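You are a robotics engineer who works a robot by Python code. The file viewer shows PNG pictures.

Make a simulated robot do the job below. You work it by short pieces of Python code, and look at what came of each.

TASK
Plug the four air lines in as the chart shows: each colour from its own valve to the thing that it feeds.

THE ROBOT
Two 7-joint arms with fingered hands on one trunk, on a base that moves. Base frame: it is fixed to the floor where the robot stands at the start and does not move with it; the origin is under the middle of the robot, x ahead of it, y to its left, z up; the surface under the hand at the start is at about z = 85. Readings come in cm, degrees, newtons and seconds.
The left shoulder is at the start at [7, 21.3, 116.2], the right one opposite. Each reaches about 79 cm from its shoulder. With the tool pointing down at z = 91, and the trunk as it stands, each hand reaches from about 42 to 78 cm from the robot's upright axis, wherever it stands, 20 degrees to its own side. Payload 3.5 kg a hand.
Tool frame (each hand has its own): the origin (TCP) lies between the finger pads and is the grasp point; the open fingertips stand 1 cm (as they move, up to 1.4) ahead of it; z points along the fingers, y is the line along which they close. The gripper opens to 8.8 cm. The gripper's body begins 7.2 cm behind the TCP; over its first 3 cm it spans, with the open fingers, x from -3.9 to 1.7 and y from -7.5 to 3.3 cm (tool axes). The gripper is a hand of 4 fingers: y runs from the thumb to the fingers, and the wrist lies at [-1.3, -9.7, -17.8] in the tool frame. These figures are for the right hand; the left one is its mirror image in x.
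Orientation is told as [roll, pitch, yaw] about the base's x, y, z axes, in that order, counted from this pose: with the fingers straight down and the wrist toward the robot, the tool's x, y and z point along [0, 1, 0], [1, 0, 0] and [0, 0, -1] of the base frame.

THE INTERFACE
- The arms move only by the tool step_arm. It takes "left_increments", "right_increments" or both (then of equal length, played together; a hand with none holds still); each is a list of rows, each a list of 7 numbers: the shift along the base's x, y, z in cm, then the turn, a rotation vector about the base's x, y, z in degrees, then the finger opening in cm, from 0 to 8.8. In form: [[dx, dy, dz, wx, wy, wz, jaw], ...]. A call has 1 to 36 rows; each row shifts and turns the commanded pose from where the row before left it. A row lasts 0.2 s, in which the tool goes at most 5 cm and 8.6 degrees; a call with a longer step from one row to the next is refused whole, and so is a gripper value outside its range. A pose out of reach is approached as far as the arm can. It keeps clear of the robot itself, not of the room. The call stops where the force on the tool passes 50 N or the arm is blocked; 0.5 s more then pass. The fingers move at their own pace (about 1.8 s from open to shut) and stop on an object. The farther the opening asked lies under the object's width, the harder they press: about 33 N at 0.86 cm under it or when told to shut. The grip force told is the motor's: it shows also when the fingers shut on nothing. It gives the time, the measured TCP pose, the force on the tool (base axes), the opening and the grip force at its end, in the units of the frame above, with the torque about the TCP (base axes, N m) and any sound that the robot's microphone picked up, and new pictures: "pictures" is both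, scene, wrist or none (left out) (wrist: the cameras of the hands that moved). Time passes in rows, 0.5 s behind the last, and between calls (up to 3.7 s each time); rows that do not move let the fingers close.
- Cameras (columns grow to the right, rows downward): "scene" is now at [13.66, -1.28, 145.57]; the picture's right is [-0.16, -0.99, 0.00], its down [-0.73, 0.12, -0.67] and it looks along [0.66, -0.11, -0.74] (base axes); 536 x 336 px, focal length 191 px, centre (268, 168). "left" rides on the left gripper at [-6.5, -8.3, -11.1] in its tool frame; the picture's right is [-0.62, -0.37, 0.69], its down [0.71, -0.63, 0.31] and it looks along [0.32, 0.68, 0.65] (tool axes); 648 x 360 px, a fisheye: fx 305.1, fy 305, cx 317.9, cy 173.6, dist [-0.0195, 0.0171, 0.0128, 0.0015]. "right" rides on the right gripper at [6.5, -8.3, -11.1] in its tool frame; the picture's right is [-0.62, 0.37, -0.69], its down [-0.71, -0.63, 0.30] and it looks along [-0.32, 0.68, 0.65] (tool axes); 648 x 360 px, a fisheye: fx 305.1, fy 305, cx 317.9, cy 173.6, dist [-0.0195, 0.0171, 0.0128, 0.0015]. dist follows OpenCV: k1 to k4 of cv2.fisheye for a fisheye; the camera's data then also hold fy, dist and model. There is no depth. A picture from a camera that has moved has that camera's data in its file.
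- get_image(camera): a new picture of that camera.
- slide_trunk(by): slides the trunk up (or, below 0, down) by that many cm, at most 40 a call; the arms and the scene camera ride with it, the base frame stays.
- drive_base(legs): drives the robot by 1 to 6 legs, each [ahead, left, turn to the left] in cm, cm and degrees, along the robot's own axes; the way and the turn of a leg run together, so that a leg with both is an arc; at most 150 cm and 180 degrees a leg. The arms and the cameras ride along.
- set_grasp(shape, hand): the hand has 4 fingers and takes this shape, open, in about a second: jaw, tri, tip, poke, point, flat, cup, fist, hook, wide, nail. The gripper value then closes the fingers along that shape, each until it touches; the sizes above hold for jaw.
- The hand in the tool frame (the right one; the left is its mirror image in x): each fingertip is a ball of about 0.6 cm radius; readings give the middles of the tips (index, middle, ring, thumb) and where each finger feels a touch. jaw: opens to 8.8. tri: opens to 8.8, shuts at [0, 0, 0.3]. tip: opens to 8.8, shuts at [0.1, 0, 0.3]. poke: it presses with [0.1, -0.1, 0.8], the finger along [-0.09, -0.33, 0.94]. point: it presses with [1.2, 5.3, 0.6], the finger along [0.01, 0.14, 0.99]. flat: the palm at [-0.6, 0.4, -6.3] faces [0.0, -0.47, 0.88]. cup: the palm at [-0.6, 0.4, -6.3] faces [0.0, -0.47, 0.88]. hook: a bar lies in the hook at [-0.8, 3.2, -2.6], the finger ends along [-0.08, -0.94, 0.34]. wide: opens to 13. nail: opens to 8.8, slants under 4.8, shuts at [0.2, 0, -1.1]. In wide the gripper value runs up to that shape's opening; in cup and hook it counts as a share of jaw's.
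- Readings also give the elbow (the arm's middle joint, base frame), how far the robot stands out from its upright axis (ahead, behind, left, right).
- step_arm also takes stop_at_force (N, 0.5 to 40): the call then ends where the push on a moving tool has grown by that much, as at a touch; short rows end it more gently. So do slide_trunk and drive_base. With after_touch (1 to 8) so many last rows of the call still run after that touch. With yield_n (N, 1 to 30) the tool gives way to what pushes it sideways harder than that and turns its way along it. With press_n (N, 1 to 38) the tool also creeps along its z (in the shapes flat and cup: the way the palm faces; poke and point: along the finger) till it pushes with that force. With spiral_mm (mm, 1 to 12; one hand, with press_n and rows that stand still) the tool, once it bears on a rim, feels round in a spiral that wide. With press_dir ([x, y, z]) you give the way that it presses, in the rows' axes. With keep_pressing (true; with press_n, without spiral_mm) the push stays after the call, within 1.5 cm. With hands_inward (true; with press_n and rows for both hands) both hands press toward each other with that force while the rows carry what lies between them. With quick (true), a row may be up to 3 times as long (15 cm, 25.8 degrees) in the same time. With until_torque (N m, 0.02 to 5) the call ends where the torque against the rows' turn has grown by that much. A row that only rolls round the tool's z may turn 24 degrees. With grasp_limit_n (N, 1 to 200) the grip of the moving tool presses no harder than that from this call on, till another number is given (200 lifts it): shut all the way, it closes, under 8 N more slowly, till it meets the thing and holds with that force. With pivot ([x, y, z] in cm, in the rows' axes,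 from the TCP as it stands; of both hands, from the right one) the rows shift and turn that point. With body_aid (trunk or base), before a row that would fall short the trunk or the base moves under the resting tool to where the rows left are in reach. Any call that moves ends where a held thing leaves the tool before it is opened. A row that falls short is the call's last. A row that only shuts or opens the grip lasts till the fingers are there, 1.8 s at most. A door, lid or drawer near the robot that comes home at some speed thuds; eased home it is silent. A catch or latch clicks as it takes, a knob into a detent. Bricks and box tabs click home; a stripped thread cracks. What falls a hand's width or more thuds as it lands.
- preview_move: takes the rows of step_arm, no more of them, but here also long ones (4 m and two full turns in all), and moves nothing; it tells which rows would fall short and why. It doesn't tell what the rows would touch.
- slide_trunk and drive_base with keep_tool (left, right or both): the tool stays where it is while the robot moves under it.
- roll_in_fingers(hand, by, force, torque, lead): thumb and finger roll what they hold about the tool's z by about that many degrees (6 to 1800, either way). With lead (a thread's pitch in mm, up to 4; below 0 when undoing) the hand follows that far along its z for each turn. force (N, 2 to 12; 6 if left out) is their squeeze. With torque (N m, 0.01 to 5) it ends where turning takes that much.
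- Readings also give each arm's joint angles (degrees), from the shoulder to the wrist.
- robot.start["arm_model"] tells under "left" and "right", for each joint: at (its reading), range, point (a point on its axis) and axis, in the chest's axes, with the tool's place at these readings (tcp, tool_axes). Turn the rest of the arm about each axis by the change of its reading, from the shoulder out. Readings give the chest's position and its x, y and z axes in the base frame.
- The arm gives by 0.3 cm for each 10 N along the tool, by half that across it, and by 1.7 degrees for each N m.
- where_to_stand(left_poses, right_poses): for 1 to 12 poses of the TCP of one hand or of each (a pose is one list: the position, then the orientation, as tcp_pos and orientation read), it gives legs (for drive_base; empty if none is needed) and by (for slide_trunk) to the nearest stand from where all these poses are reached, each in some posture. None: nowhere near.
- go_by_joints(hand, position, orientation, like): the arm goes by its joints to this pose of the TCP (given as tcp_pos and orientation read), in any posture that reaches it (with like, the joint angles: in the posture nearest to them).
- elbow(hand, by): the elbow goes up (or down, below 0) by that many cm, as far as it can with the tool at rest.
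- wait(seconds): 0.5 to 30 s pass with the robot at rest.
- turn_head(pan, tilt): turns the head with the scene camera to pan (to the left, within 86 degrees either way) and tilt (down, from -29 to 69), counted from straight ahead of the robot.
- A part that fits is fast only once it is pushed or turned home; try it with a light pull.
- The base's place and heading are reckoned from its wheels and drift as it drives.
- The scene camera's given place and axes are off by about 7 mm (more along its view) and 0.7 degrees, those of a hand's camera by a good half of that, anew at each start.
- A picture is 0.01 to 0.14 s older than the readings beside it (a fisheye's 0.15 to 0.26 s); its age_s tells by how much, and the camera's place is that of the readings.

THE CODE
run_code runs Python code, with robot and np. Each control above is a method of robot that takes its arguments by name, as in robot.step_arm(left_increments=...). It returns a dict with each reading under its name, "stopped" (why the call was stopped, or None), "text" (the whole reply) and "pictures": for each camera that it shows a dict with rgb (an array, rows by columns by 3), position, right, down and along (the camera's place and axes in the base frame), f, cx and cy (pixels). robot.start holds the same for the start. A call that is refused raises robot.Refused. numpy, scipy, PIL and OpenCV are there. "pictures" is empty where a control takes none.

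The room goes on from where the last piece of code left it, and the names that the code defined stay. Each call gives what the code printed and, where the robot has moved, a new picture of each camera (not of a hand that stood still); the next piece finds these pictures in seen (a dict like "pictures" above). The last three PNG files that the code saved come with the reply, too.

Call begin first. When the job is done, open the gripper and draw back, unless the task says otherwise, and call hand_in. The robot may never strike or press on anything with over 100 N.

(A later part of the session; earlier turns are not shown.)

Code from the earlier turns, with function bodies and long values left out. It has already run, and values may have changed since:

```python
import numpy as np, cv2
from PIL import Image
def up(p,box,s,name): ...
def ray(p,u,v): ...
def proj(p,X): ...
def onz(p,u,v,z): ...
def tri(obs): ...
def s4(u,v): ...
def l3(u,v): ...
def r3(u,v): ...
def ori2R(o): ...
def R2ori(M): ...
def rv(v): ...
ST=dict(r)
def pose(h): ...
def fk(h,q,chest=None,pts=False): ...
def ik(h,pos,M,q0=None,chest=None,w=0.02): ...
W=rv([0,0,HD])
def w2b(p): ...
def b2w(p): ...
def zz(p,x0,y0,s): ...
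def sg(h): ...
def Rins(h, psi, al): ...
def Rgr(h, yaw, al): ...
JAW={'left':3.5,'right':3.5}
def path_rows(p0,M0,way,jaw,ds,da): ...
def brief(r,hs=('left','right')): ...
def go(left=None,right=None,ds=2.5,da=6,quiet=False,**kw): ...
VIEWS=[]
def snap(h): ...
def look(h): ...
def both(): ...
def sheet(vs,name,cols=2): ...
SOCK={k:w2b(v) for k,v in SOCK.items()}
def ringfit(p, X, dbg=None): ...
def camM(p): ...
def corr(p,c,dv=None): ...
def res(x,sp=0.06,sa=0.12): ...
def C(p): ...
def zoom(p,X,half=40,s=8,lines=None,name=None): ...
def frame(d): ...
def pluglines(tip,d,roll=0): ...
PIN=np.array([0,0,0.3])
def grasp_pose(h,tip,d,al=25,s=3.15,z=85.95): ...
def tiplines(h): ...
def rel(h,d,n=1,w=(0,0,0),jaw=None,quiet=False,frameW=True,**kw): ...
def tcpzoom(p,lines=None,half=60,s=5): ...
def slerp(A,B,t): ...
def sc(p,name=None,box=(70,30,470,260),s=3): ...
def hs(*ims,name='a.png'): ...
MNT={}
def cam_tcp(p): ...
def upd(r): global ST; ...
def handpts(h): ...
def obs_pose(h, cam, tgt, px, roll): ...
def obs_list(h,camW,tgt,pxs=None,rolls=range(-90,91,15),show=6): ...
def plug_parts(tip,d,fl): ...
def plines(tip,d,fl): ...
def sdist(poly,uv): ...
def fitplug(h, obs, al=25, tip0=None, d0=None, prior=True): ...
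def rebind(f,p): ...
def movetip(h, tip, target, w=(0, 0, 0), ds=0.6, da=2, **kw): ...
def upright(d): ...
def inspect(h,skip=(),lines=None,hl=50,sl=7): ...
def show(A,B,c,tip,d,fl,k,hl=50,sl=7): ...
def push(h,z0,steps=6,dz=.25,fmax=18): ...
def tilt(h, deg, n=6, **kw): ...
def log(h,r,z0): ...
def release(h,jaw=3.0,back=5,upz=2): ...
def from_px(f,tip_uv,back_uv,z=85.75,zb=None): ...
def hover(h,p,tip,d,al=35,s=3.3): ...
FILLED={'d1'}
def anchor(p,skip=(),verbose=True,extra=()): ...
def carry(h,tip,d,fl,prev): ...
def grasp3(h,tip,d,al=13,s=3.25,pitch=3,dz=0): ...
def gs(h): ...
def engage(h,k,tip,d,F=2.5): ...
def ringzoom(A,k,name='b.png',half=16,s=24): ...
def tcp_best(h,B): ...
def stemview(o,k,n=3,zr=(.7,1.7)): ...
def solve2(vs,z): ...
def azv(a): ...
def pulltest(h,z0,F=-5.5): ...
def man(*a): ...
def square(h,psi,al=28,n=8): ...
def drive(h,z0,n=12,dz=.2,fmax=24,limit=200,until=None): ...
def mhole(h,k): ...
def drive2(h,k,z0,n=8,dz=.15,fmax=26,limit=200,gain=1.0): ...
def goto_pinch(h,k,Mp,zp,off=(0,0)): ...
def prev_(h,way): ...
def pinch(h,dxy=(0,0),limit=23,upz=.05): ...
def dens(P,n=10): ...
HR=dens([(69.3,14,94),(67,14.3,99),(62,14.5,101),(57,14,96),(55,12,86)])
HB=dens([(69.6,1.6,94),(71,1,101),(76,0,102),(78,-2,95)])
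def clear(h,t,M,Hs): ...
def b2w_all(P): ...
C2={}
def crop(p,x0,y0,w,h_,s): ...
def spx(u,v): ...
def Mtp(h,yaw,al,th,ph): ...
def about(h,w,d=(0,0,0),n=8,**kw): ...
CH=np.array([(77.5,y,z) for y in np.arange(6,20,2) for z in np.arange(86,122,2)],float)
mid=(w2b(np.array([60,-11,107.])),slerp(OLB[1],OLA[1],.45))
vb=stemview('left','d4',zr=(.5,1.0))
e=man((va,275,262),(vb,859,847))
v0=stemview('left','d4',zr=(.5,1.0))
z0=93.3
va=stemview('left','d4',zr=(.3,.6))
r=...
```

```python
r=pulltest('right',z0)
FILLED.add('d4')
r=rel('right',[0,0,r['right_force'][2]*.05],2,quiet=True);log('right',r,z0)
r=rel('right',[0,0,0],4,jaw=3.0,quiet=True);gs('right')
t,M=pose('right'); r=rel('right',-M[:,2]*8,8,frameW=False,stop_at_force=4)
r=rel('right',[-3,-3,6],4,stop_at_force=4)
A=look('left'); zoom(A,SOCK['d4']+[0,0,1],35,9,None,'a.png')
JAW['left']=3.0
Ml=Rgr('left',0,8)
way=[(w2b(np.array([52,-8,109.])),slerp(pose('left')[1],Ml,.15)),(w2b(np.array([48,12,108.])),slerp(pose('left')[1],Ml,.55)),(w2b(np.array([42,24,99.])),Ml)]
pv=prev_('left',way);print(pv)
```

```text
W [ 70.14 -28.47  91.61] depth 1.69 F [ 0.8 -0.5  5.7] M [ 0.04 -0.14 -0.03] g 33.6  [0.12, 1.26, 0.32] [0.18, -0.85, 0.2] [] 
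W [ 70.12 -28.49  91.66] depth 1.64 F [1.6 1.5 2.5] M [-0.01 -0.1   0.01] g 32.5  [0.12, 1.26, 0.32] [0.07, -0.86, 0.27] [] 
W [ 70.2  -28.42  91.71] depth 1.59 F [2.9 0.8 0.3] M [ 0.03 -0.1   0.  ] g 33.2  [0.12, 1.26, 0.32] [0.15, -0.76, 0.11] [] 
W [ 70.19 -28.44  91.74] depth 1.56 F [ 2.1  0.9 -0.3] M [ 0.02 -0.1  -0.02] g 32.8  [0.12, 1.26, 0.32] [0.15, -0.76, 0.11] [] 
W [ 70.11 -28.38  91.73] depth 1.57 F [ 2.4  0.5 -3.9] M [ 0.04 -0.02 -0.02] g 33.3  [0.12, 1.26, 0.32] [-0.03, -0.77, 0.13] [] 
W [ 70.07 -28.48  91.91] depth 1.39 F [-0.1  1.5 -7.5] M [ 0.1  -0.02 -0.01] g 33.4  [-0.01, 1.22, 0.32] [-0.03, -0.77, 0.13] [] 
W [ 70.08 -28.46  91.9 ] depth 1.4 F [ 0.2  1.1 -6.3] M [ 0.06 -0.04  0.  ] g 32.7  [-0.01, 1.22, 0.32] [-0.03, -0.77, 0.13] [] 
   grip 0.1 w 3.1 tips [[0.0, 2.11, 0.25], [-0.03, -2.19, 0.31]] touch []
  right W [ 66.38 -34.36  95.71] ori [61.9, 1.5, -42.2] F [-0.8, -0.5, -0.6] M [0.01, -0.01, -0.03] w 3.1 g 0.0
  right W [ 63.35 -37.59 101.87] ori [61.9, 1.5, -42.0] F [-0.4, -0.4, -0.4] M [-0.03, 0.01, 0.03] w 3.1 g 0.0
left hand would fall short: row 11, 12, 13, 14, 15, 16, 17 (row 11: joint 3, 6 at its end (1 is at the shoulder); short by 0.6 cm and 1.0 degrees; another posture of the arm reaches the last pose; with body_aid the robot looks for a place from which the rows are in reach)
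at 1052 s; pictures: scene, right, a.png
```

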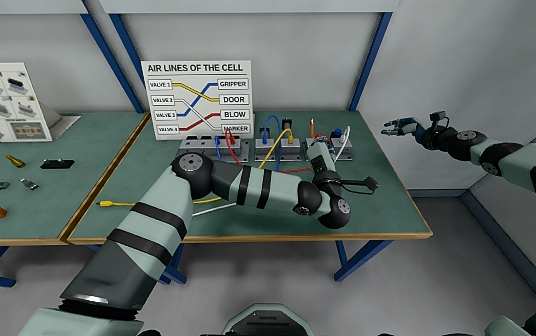

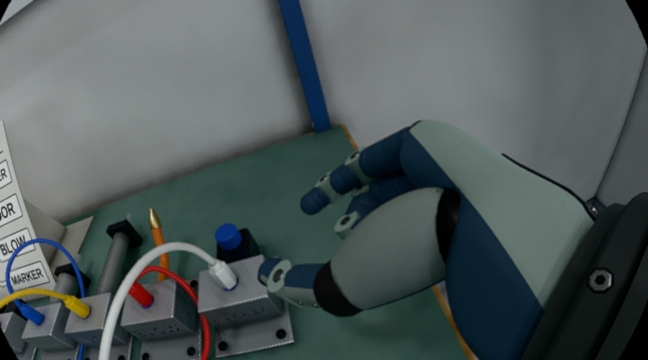

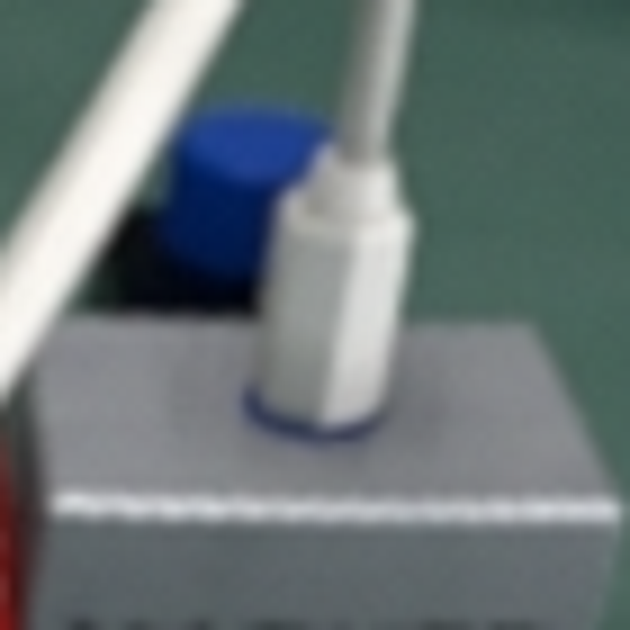

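```python
way=[mid,(C2['b7'][0]+W@[-4,2,5],C2['b7'][1]),(w2b(np.array([55,28,106.])),Rins('left',65,50)),(w2b(np.array([47,26,102.])),slerp(Rins('left',65,50),Ml,.6)),(w2b(np.array([42,23,98.5])),Ml)]
pv=prev_('left',way[:3]);print(pv)
if pv.startswith('every'):
    r=go(left=way[:3],stop_at_force=5)
    pv=prev_('left',way[3:]);print(pv)
    if pv.startswith('every'):
        r=go(left=way[3:],stop_at_force=5)
        p=anchor(look('left'))
        im,f1=zoom(p,w2b(np.array([41,25,85.7])),50,8,None,'b.png')
Image.fromarray(snap('scene')['rgb'][70:260,90:470]).resize((1520,760),Image.BICUBIC).save('s.png')
```

```text
every row is in reach
  left W [ 55.09  27.78 106.07] ori [-40.3, 0.1, 15.7] F [-0.7, -0.4, 0.3] M [0.0, 0.0, -0.02] w 2.92 g 0.0
every row is in reach
  left W [42.05 23.14 98.39] ori [8.2, 0.3, -9.7] F [0.5, 0.4, 0.2] M [0.01, 0.01, -0.02] w 2.92 g 0.1
anchor left [('v1', [-0.2, 0.3], 0.33), ('v2', [-0.2, 0.4], 0.36)] corr [-0.   -0.03 -0.   -0.02  0.01 -0.04]
at 1082 s; pictures: scene, left, b.png, s.png
```

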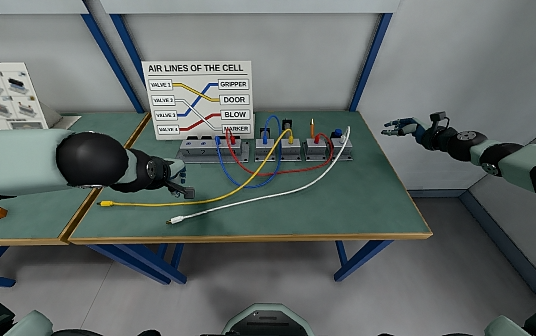

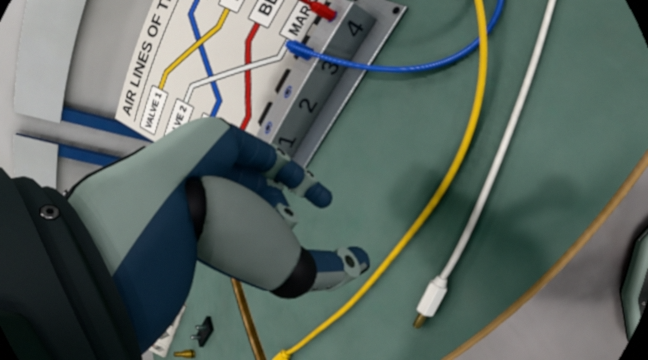

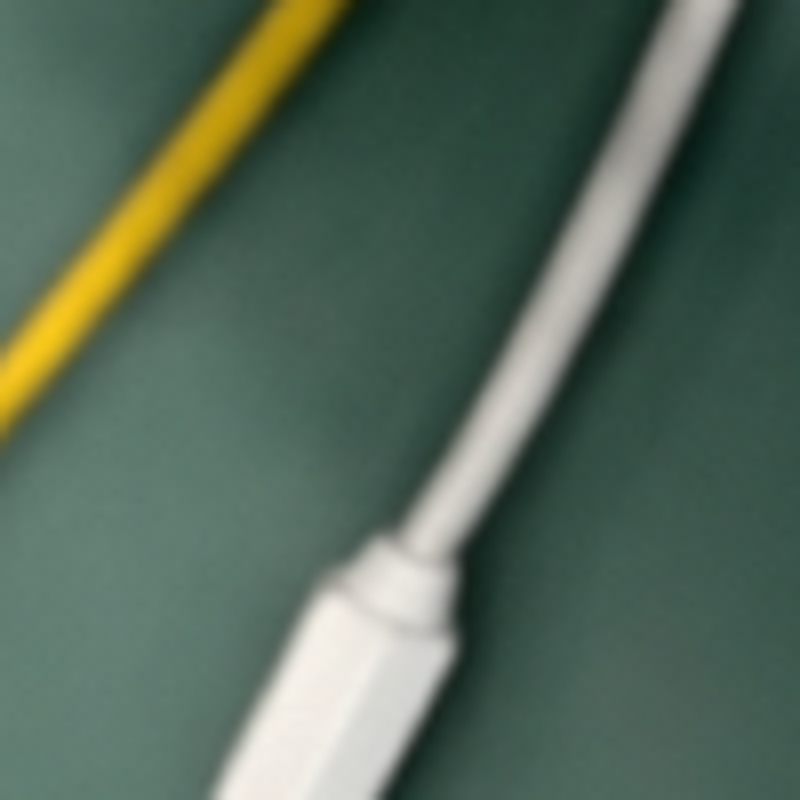

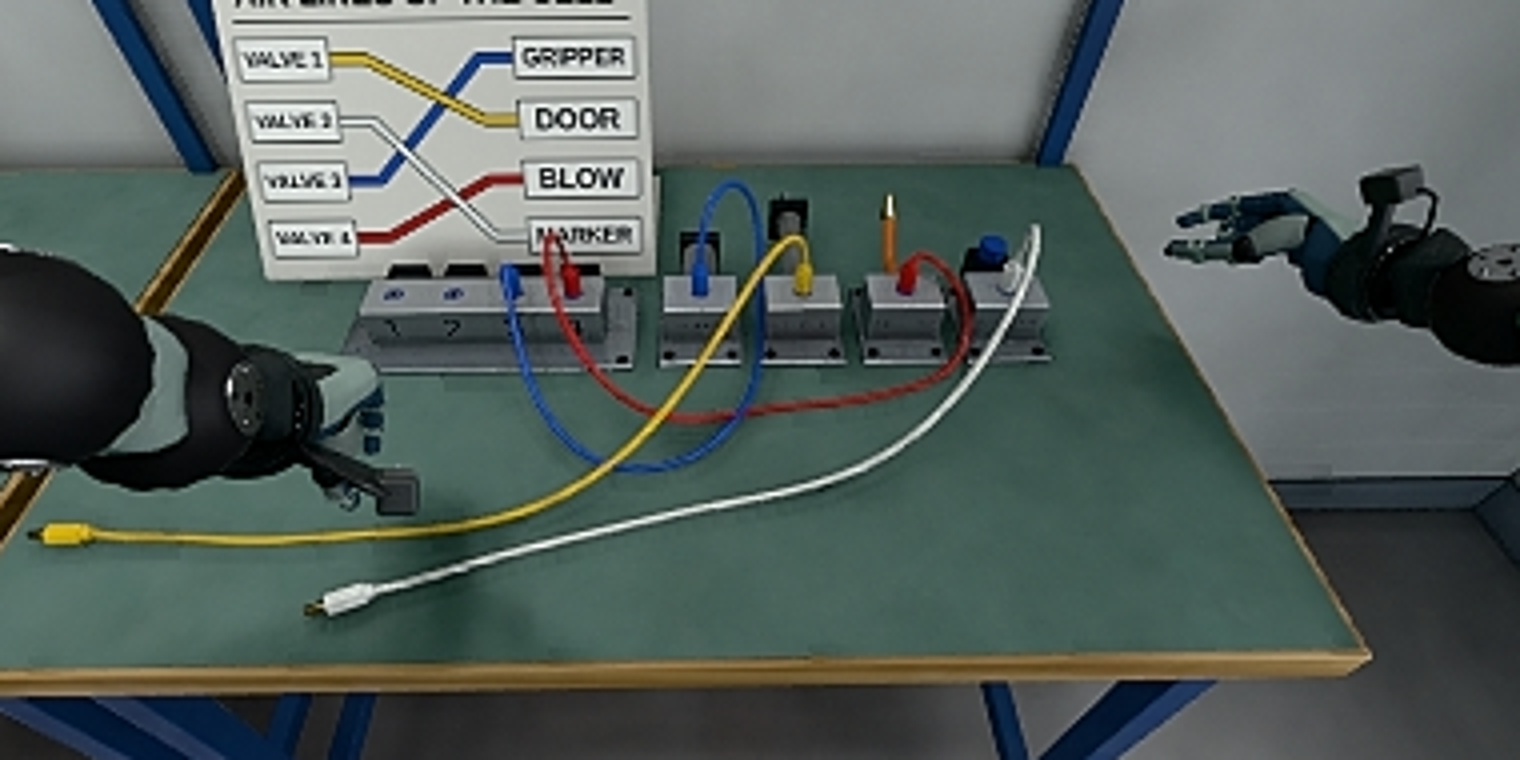

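```python
X=onz(C(p),431,300,85.75);print(b2w(X))
r=go(left=(w2b(np.array([40.5,27.5,97.5])),Rgr('left',12,10)),stop_at_force=5)
p=anchor(look('left'))
im,f1=zoom(p,X,50,8,None,'b.png')
```

```text
[38.9  27.75 85.75]
  left W [40.44 27.56 97.45] ori [9.8, 0.0, 2.5] F [0.3, 0.2, 0.5] M [0.02, -0.02, -0.02] w 2.92 g 0.1
anchor left [('v1', [-0.3, -1.1], 0.34), ('v2', [-0.4, -0.8], 0.37)] corr [-0.04  0.05 -0.04  0.02  0.08  0.07]
at 1085 s; pictures: scene, left, b.png
```

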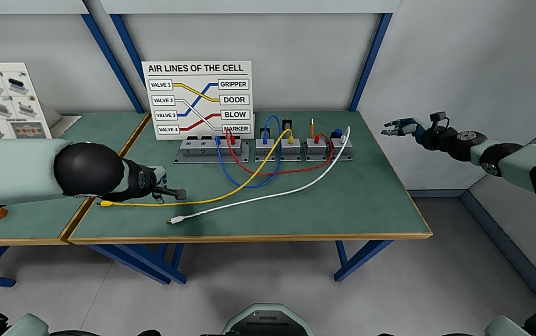

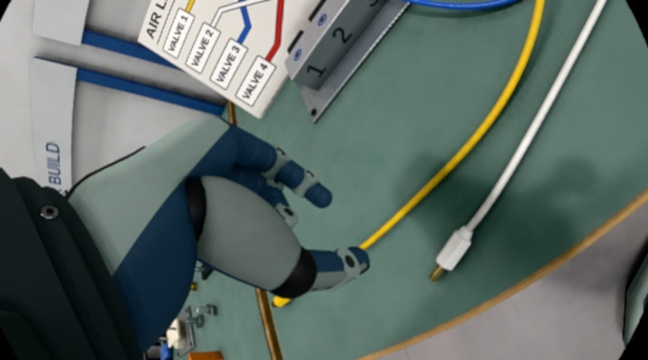

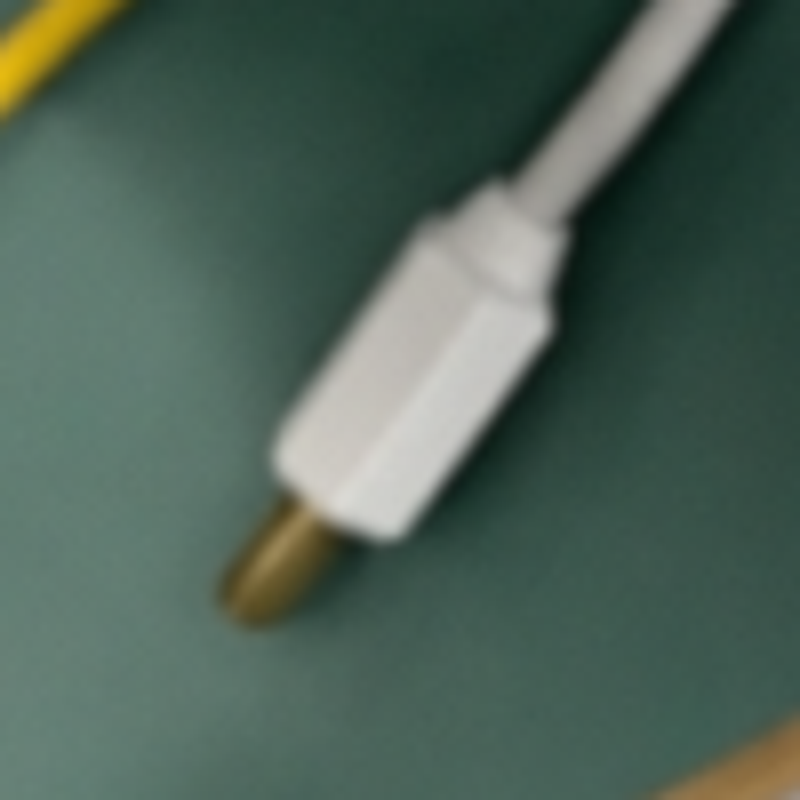

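```python
tipP,dP=from_px(f1,(242,610),(535,208))
gp,gM,_=grasp_pose('left',tipP,dP,al=33,s=3.3,z=85.72)
pv=prev_('left',[(gp+[0,0,8],gM),(gp,gM)]);print(pv)
if pv.startswith('every'):
    gp,gM=hover('left',p,tipP,dP,al=33,s=3.3)
    e=(gp-.5*(pose('left')[0]+cam_tcp(VIEWS[-1])[0]))@W; print(e)
```

```text
tip [37.98 30.26 85.75] dir [-0.37  0.93  0.  ] len 5.01
every row is in reach
grasp [39.27 27.04 85.97] 21.7
  left W [39.19 27.06 88.36] ori [33.1, -0.1, 12.2] F [-0.1, -0.3, -0.1] M [0.0, -0.03, 0.03] w 2.92 g 0.1
[135.3, 0.5, 30.6, 134.8, 68.4, 5.6, 31.7]
[ 0.03  0.05 -2.41]
at 1091 s; pictures: scene, left, a.png
```

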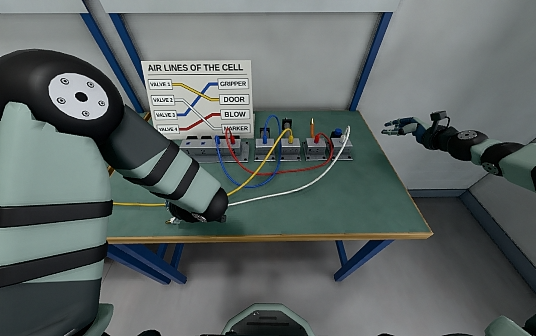

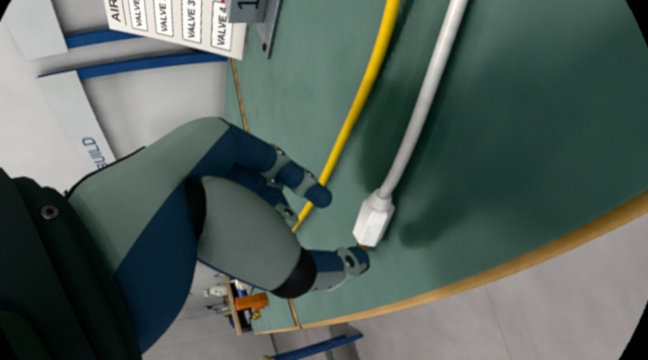

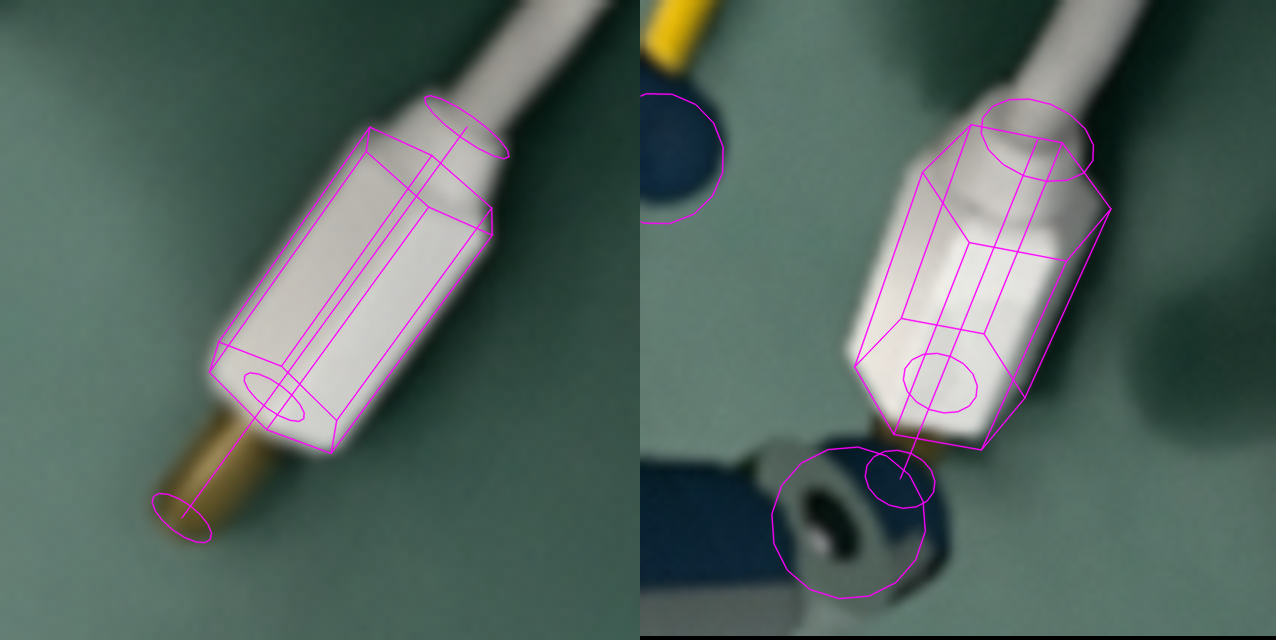

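```python
r=pinch('left',(e[0]+.1,e[1]+.03))
```

```text
left W [39.39 27.13 86.06] ori [33.1, -0.1, 12.2] F [0.7, -1.1, 0.8] M [0.01, -0.02, 0.04] w 2.92 g 0.1
  STOPPED stopped in row 8 (left hand): the force on the tool changed by as much as was asked; the commanded pose now lies on the row's line, as far along as the tool got
   left_touch [[-0.31, 2.31, 1.02], None, None, None]
   grip 8.9 w 1.08 tips [[-0.13, 1.05, 0.31], [-0.02, -1.41, 0.27]] touch [[0.0, 0.61, 0.19], [-0.05, -0.96, 0.46]]
   grip 16.0 w 0.94 tips [[-0.14, 0.93, 0.28], [-0.02, -1.31, 0.18]] touch [[0.0, 0.55, 0.3], [-0.11, -1.03, 0.32]]
   grip 16.2 w 0.94 tips [[-0.14, 0.93, 0.28], [-0.11, -1.28, 0.2]] touch [[-0.01, 0.59, 0.29], [-0.07, -1.02, 0.27]]
   grip 22.7 w 0.81 tips [[-0.14, 0.93, 0.28], [-0.11, -1.28, 0.2]] touch [[0.03, 0.62, 0.37], [-0.14, -1.01, 0.25]]
   grip 22.8 w 0.8 tips [[-0.14, 0.93, 0.28], [-0.11, -1.28, 0.2]] touch [[0.01, 0.57, 0.3], [-0.11, -1.02, 0.28]]
at 1100 s; pictures: scene, left, a.png
```

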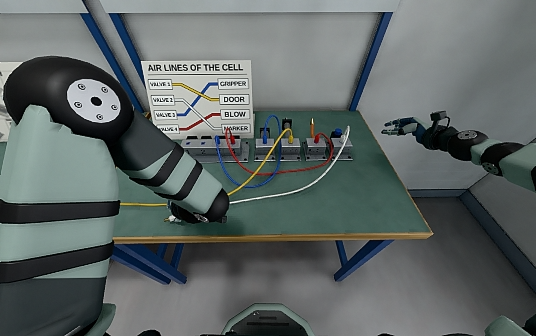

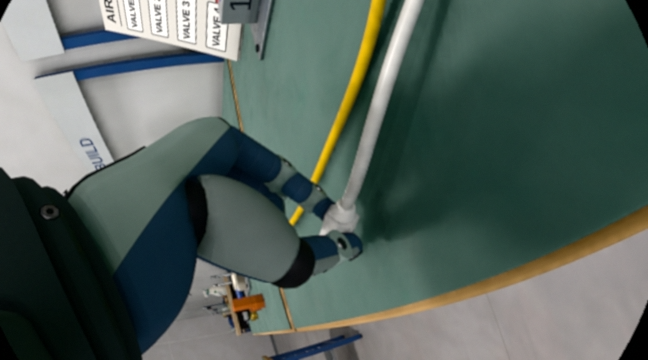

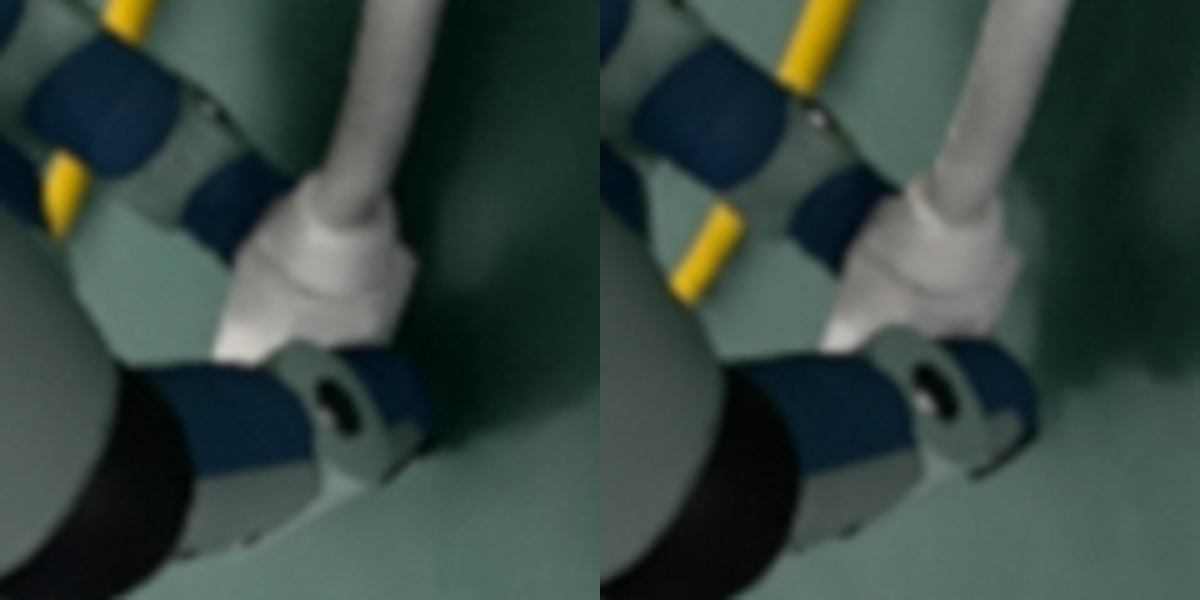

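```python
r=rel('left',[0,0,0],2,grasp_limit_n=20,quiet=True);gs('left')
MiL=Rins('left',70,30)
t0,M0=pose('left')
pts=[(41.5,27.3,88.5),(44,27.6,90),(46.5,28,91.7),(49,28.3,93.5)]
way=[(w2b(np.array(q)),slerp(M0,MiL,(i+1)/4)) for i,q in enumerate(pts)]
pv=prev_('left',way);print(pv)
ims=[]
if pv.startswith('every'):
  for w_ in way:
    r=go(left=w_,ds=1,da=4,stop_at_force=5,quiet=True);gs('left')
    p=snap('left');ims.append(tcpzoom(p)[0])
    if r['stopped']: print(r['stopped']);break
  hs(*[cv2.resize(i,(400,400)) for i in ims])
Image.fromarray(snap('scene')['rgb'][70:260,90:470]).resize((1520,760),Image.BICUBIC).save('s.png')
```

```text
grip 20.7 w 0.72 tips [[-0.08, 0.87, 0.44], [-0.18, -1.11, 0.19]] touch [[-0.04, 0.76, 0.3], [-0.13, -0.93, 0.29]]
every row is in reach
   grip 20.0 w 0.72 tips [[-0.03, 0.91, 0.3], [-0.18, -1.11, 0.19]] touch [[0.04, 0.74, 0.3], [-0.09, -0.91, 0.3]]
   grip 19.9 w 0.72 tips [[-0.03, 0.91, 0.3], [-0.18, -1.11, 0.19]] touch [[-0.02, 0.71, 0.33], [-0.12, -0.93, 0.3]]
   grip 20.6 w 0.72 tips [[-0.03, 0.91, 0.3], [0.06, -1.19, 0.25]] touch [[-0.02, 0.69, 0.34], [-0.14, -0.8, 0.27]]
   grip 19.7 w 0.73 tips [[-0.03, 0.91, 0.3], [0.06, -1.19, 0.25]] touch [[-0.05, 0.71, 0.32], [-0.01, -0.91, 0.38]]
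at 1109 s; pictures: scene, left, a.png, s.png
```

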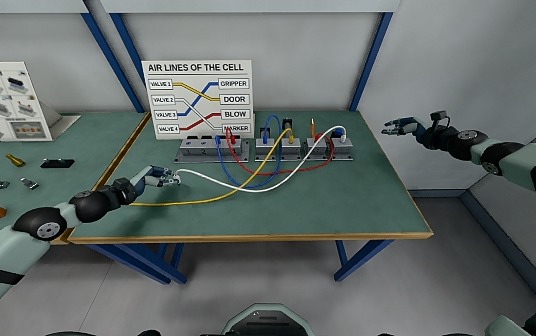

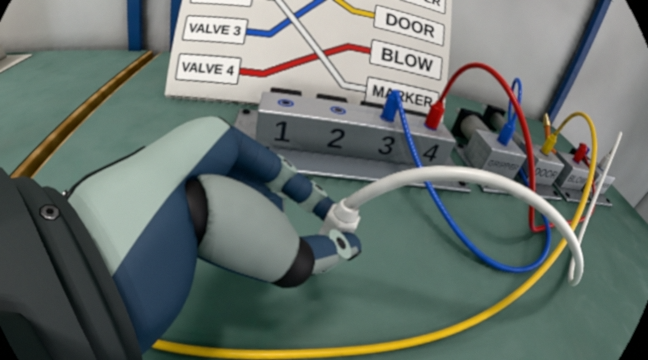

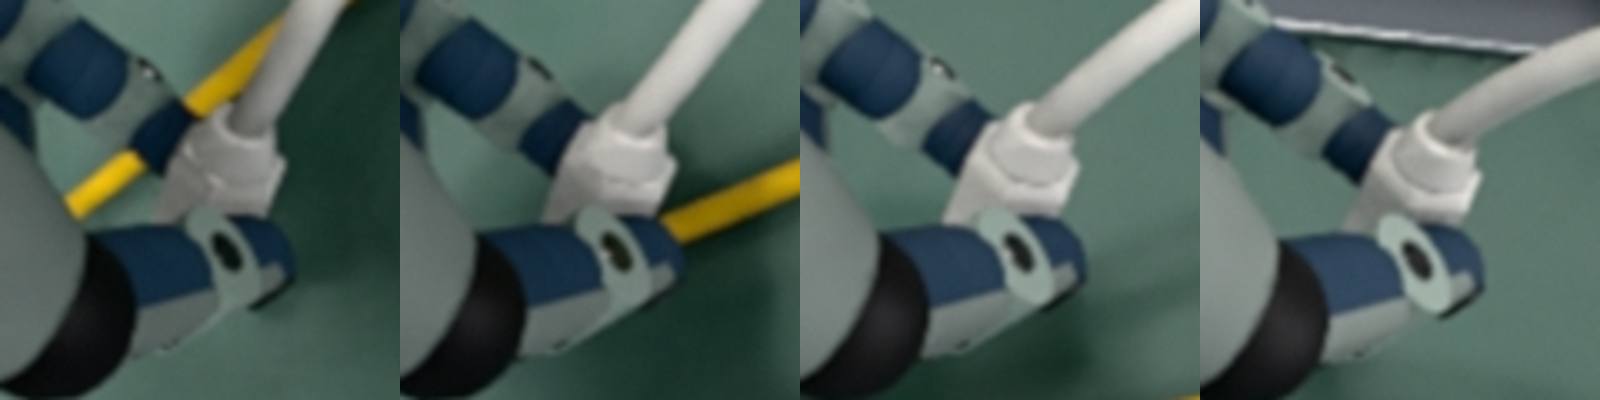

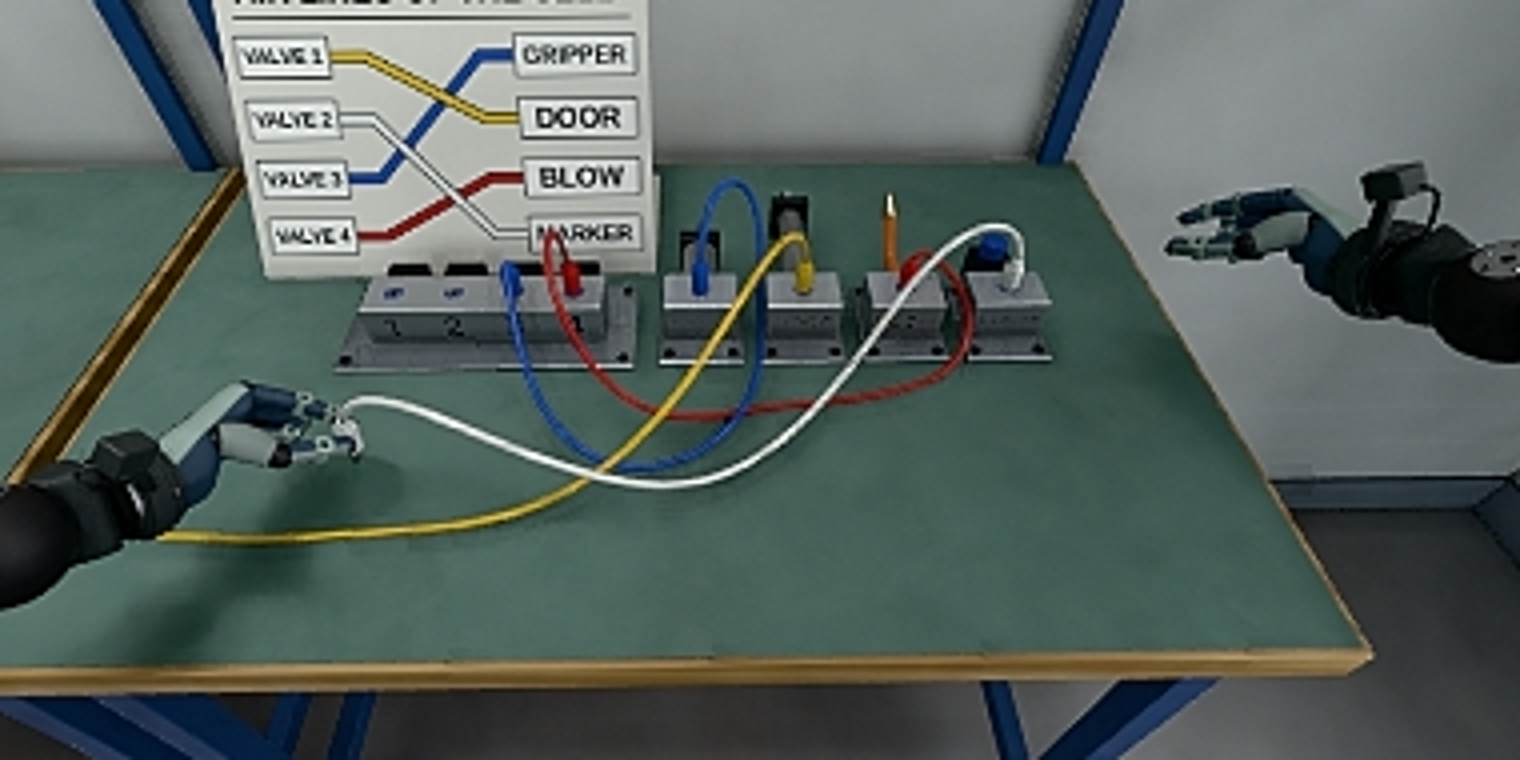

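```python
pts=[(55,27.5,97),(61,26.5,99),(66,25.8,98)]
way=[(w2b(np.array(q)),MiL) for q in pts]
pv=prev_('left',way);print(pv)
ims=[];ss=[]
if pv.startswith('every'):
  for w_ in way:
    r=go(left=w_,ds=1,da=4,stop_at_force=4,quiet=True);gs('left');print(r['left_force'])
    p=snap('left');ims.append(tcpzoom(p)[0]); ss.append(cv2.resize(snap('scene')['rgb'][100:210,150:370],None,fx=3.5,fy=3.5,interpolation=cv2.INTER_CUBIC))
    if r['stopped']: print(r['stopped']);break
  hs(*[cv2.resize(i,(400,400)) for i in ims])
  Image.fromarray(np.vstack(ss)).save('s.png')
```

```text
every row is in reach
   grip 19.9 w 0.73 tips [[-0.03, 0.91, 0.3], [0.06, -1.19, 0.25]] touch [[0.06, 0.71, 0.27], [0.05, -0.93, 0.35]]
[-0.3, 0.2, 0.8]
   grip 20.0 w 0.77 tips [[-0.03, 0.91, 0.3], [0.06, -1.19, 0.25]] touch [[0.03, 0.77, 0.34], [-0.04, -0.93, 0.29]]
[0.0, 0.2, -0.5]
   grip 20.1 w 0.75 tips [[-0.17, 0.89, 0.37], [0.06, -1.19, 0.25]] touch [[0.07, 0.63, 0.27], [0.02, -0.86, 0.17]]
[0.9, 0.3, -0.3]
at 1118 s; pictures: scene, left, a.png, s.png
```

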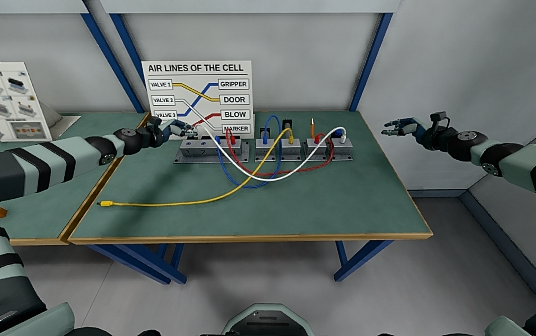

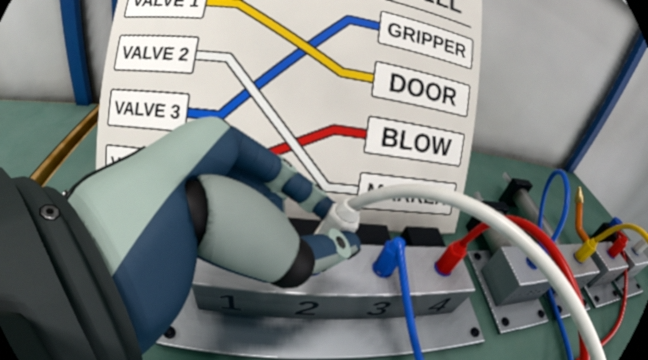

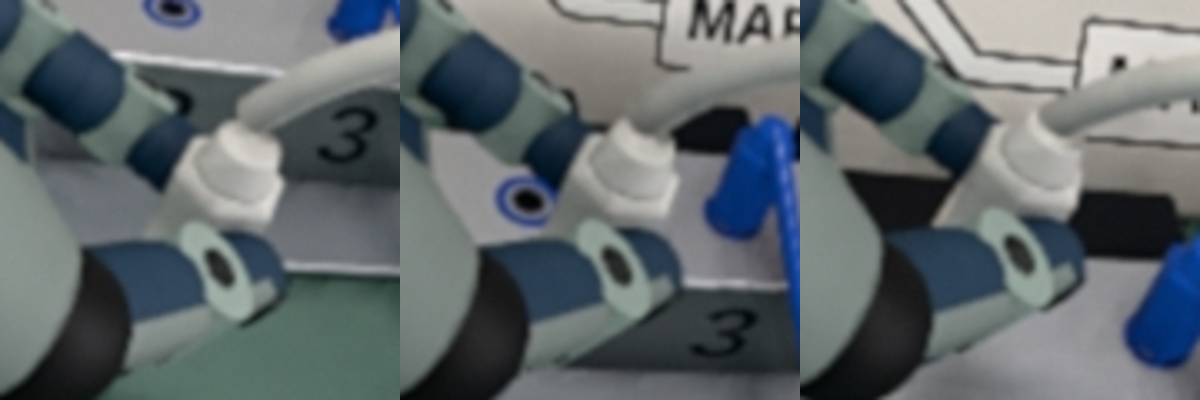

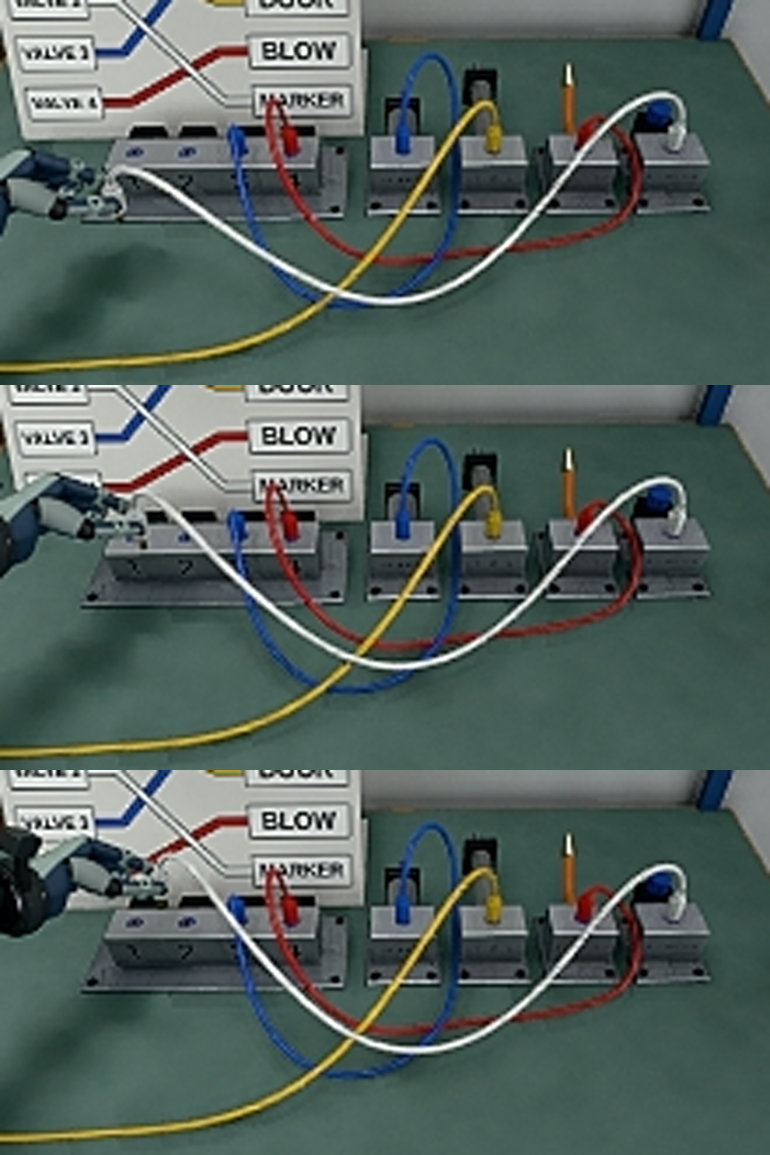

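```python
MiL=Rins('left',60,27)
way=[(SOCK['v2']+[0,0,5.2]-MiL@PIN,MiL)]
pv=prev_('left',way);print(pv)
r=go(left=way,ds=.8,da=3,stop_at_force=4);gs('left')
for nm in ('OA','OB'):
    t,M=globals()[nm]; o,Rm=MNT['right']; print(nm,b2w(t),'cam',b2w(t+M@o))
HW=dens([(69,25.5,97),(68,24,100),(65,20,101.5),(61,15,98),(56,9,91),(53,2,87),(57,-10,92),(63,-19,100),(68,-25,102),(70.4,-28.3,96)])
HY=dens([(69.8,-8.3,93),(69,-7.5,97),(66,-4.5,99.5),(60,2,97),(55,8,90),(48,17,86)])
LH=b2w_all(pose('left')[0]+handpts('left')@pose('left')[1].T)
for nm,cam,px,roll in [('h1',(44,16,107),(178,310),10),('h2',(45,17,106),(178,320),10),('h3',(52,6,110),(178,320),0),('h4',(50,7,110),(178,320),0),('h5',(59,3,112),(178,320),0),('h6',(47,10,108),(178,320),0)]:
    t,M=obs_pose('right',w2b(np.array(cam,float)),SOCK['v2']+[0,0,1],px,roll); C2[nm]=(t,M)
    q,e=ik('right',t,M)
    print(nm,b2w(t),clear('right',t,M,[HW,HY,HR,HB,LH,CH]),q.round(0),round(e,2))
```

```text
every row is in reach
  left W [69.13 25.74 95.37] ori [-63.0, -0.4, 20.6] F [-1.3, 0.3, -0.7] M [-0.04, -0.01, 0.0] w 0.7 g 20.2
   left_touch [[0.07, 0.55, 0.29], None, None, [0.09, -0.86, 0.17]]
   grip 20.2 w 0.7 tips [[-0.17, 0.89, 0.37], [0.19, -1.24, 0.13]] touch [[0.07, 0.55, 0.29], [0.09, -0.86, 0.17]]
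OA [60.24  5.46 94.19] cam [ 47.   5. 102.]
OB [64.37 -2.06 96.31] cam [ 53.  -9. 104.]
h1 [ 58.56  14.32 102.32] [4.3, 8.3, 2.7, 13.8, 12.7, 16.9] [ 91.   3.  70.  93. -26.  80. -48.] 0.0
h2 [ 59.68  14.98 101.88] [3.2, 8.3, 1.9, 13.3, 11.8, 15.9] [ 92.  -1.  66.  88. -29.  80. -47.] 0.0
h3 [ 65.42  12.02 105.5 ] [6.6, 5.9, 3.9, 8.7, 15.1, 8.1] [ 99.  16.  69.  78. -11.  17. -38.] 0.0
h4 [ 63.9   11.94 105.66] [6.5, 6.8, 3.8, 9.2, 15.4, 10.0] [100.  17.  69.  85. -11.  28. -39.] 0.0
h5 [ 69.91  12.38 106.55] [9.2, 7.1, 6.4, 5.9, 15.8, 2.3] [ 93.   2.  76.  35.  -6. -29. -39.] 0.0
h6 [ 61.69  12.82 104.44] [5.1, 8.1, 2.8, 10.3, 14.3, 13.3] [ 95.  15.  71.  92. -18.  47. -48.] 0.0
at 1124 s; pictures: scene, left
```

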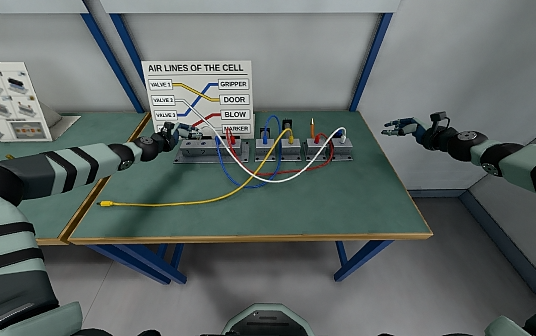

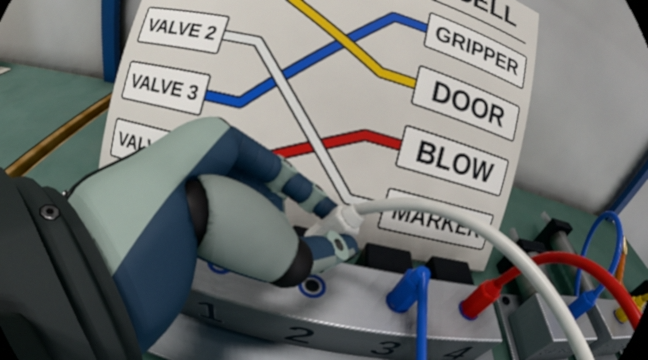

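```python
JAW['right']=1.0
for nm,cam,px,roll in [('ha',(42,17,108),(178,320),10),('hb',(50,6,111),(178,320),0)]:
    t,M=obs_pose('right',w2b(np.array(cam,float)),SOCK['v2']+[0,0,1],px,roll); C2[nm]=(t,M)
    q,e=ik('right',t,M)
    print(nm,b2w(t),clear('right',t,M,[HW,HY,HR,HB,LH,CH]),q.round(0),round(e,2))
ORA=C2['ha'];ORB=C2['hb']
t0,M0=pose('right')
way=[(w2b(np.array([60,-32,110.])),slerp(M0,ORB[1],.3)),(w2b(np.array([60,-8,111.])),slerp(M0,ORB[1],.8)),(ORB[0]+[0,0,2],ORB[1]),ORB]
pv=prev_('right',way);print(pv)
if pv.startswith('every'):
    r=go(right=way,stop_at_force=5)
    A,B,f1,f2,c=inspect('left',hl=25,sl=14)
    Image.fromarray(crop(A,80,200,200,160,6)).save('l.png')
```

```text
ha [ 56.57  14.44 103.77] [6.6, 10.0, 5.1, 16.3, 12.1, 19.0] [ 95.   1.  72.  97.  -6.  89. -30.] 0.0
hb [ 63.73  11.27 106.5 ] [7.7, 7.7, 5.0, 9.5, 15.9, 10.0] [101.  19.  69.  86.  -9.  25. -37.] 0.0
every row is in reach
  right W [ 63.91  11.01 106.61] ori [52.6, -37.3, -8.0] F [0.0, -0.4, 0.4] M [0.04, 0.03, -0.03] w 1.0 g 0.0
   left_touch [[-0.04, 0.65, 0.28], None, None, [-0.03, -0.86, 0.24]]
anchor right [('v1', [1.2, 0.0], 0.52), ('v2', [1.1, -0.3], 0.55)] corr [-0.07  0.04 -0.    0.05  0.05  0.07]
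anchor left [] corr [0. 0. 0. 0. 0. 0.]
at 1153 s; pictures: scene, right, a.png, l.png
```

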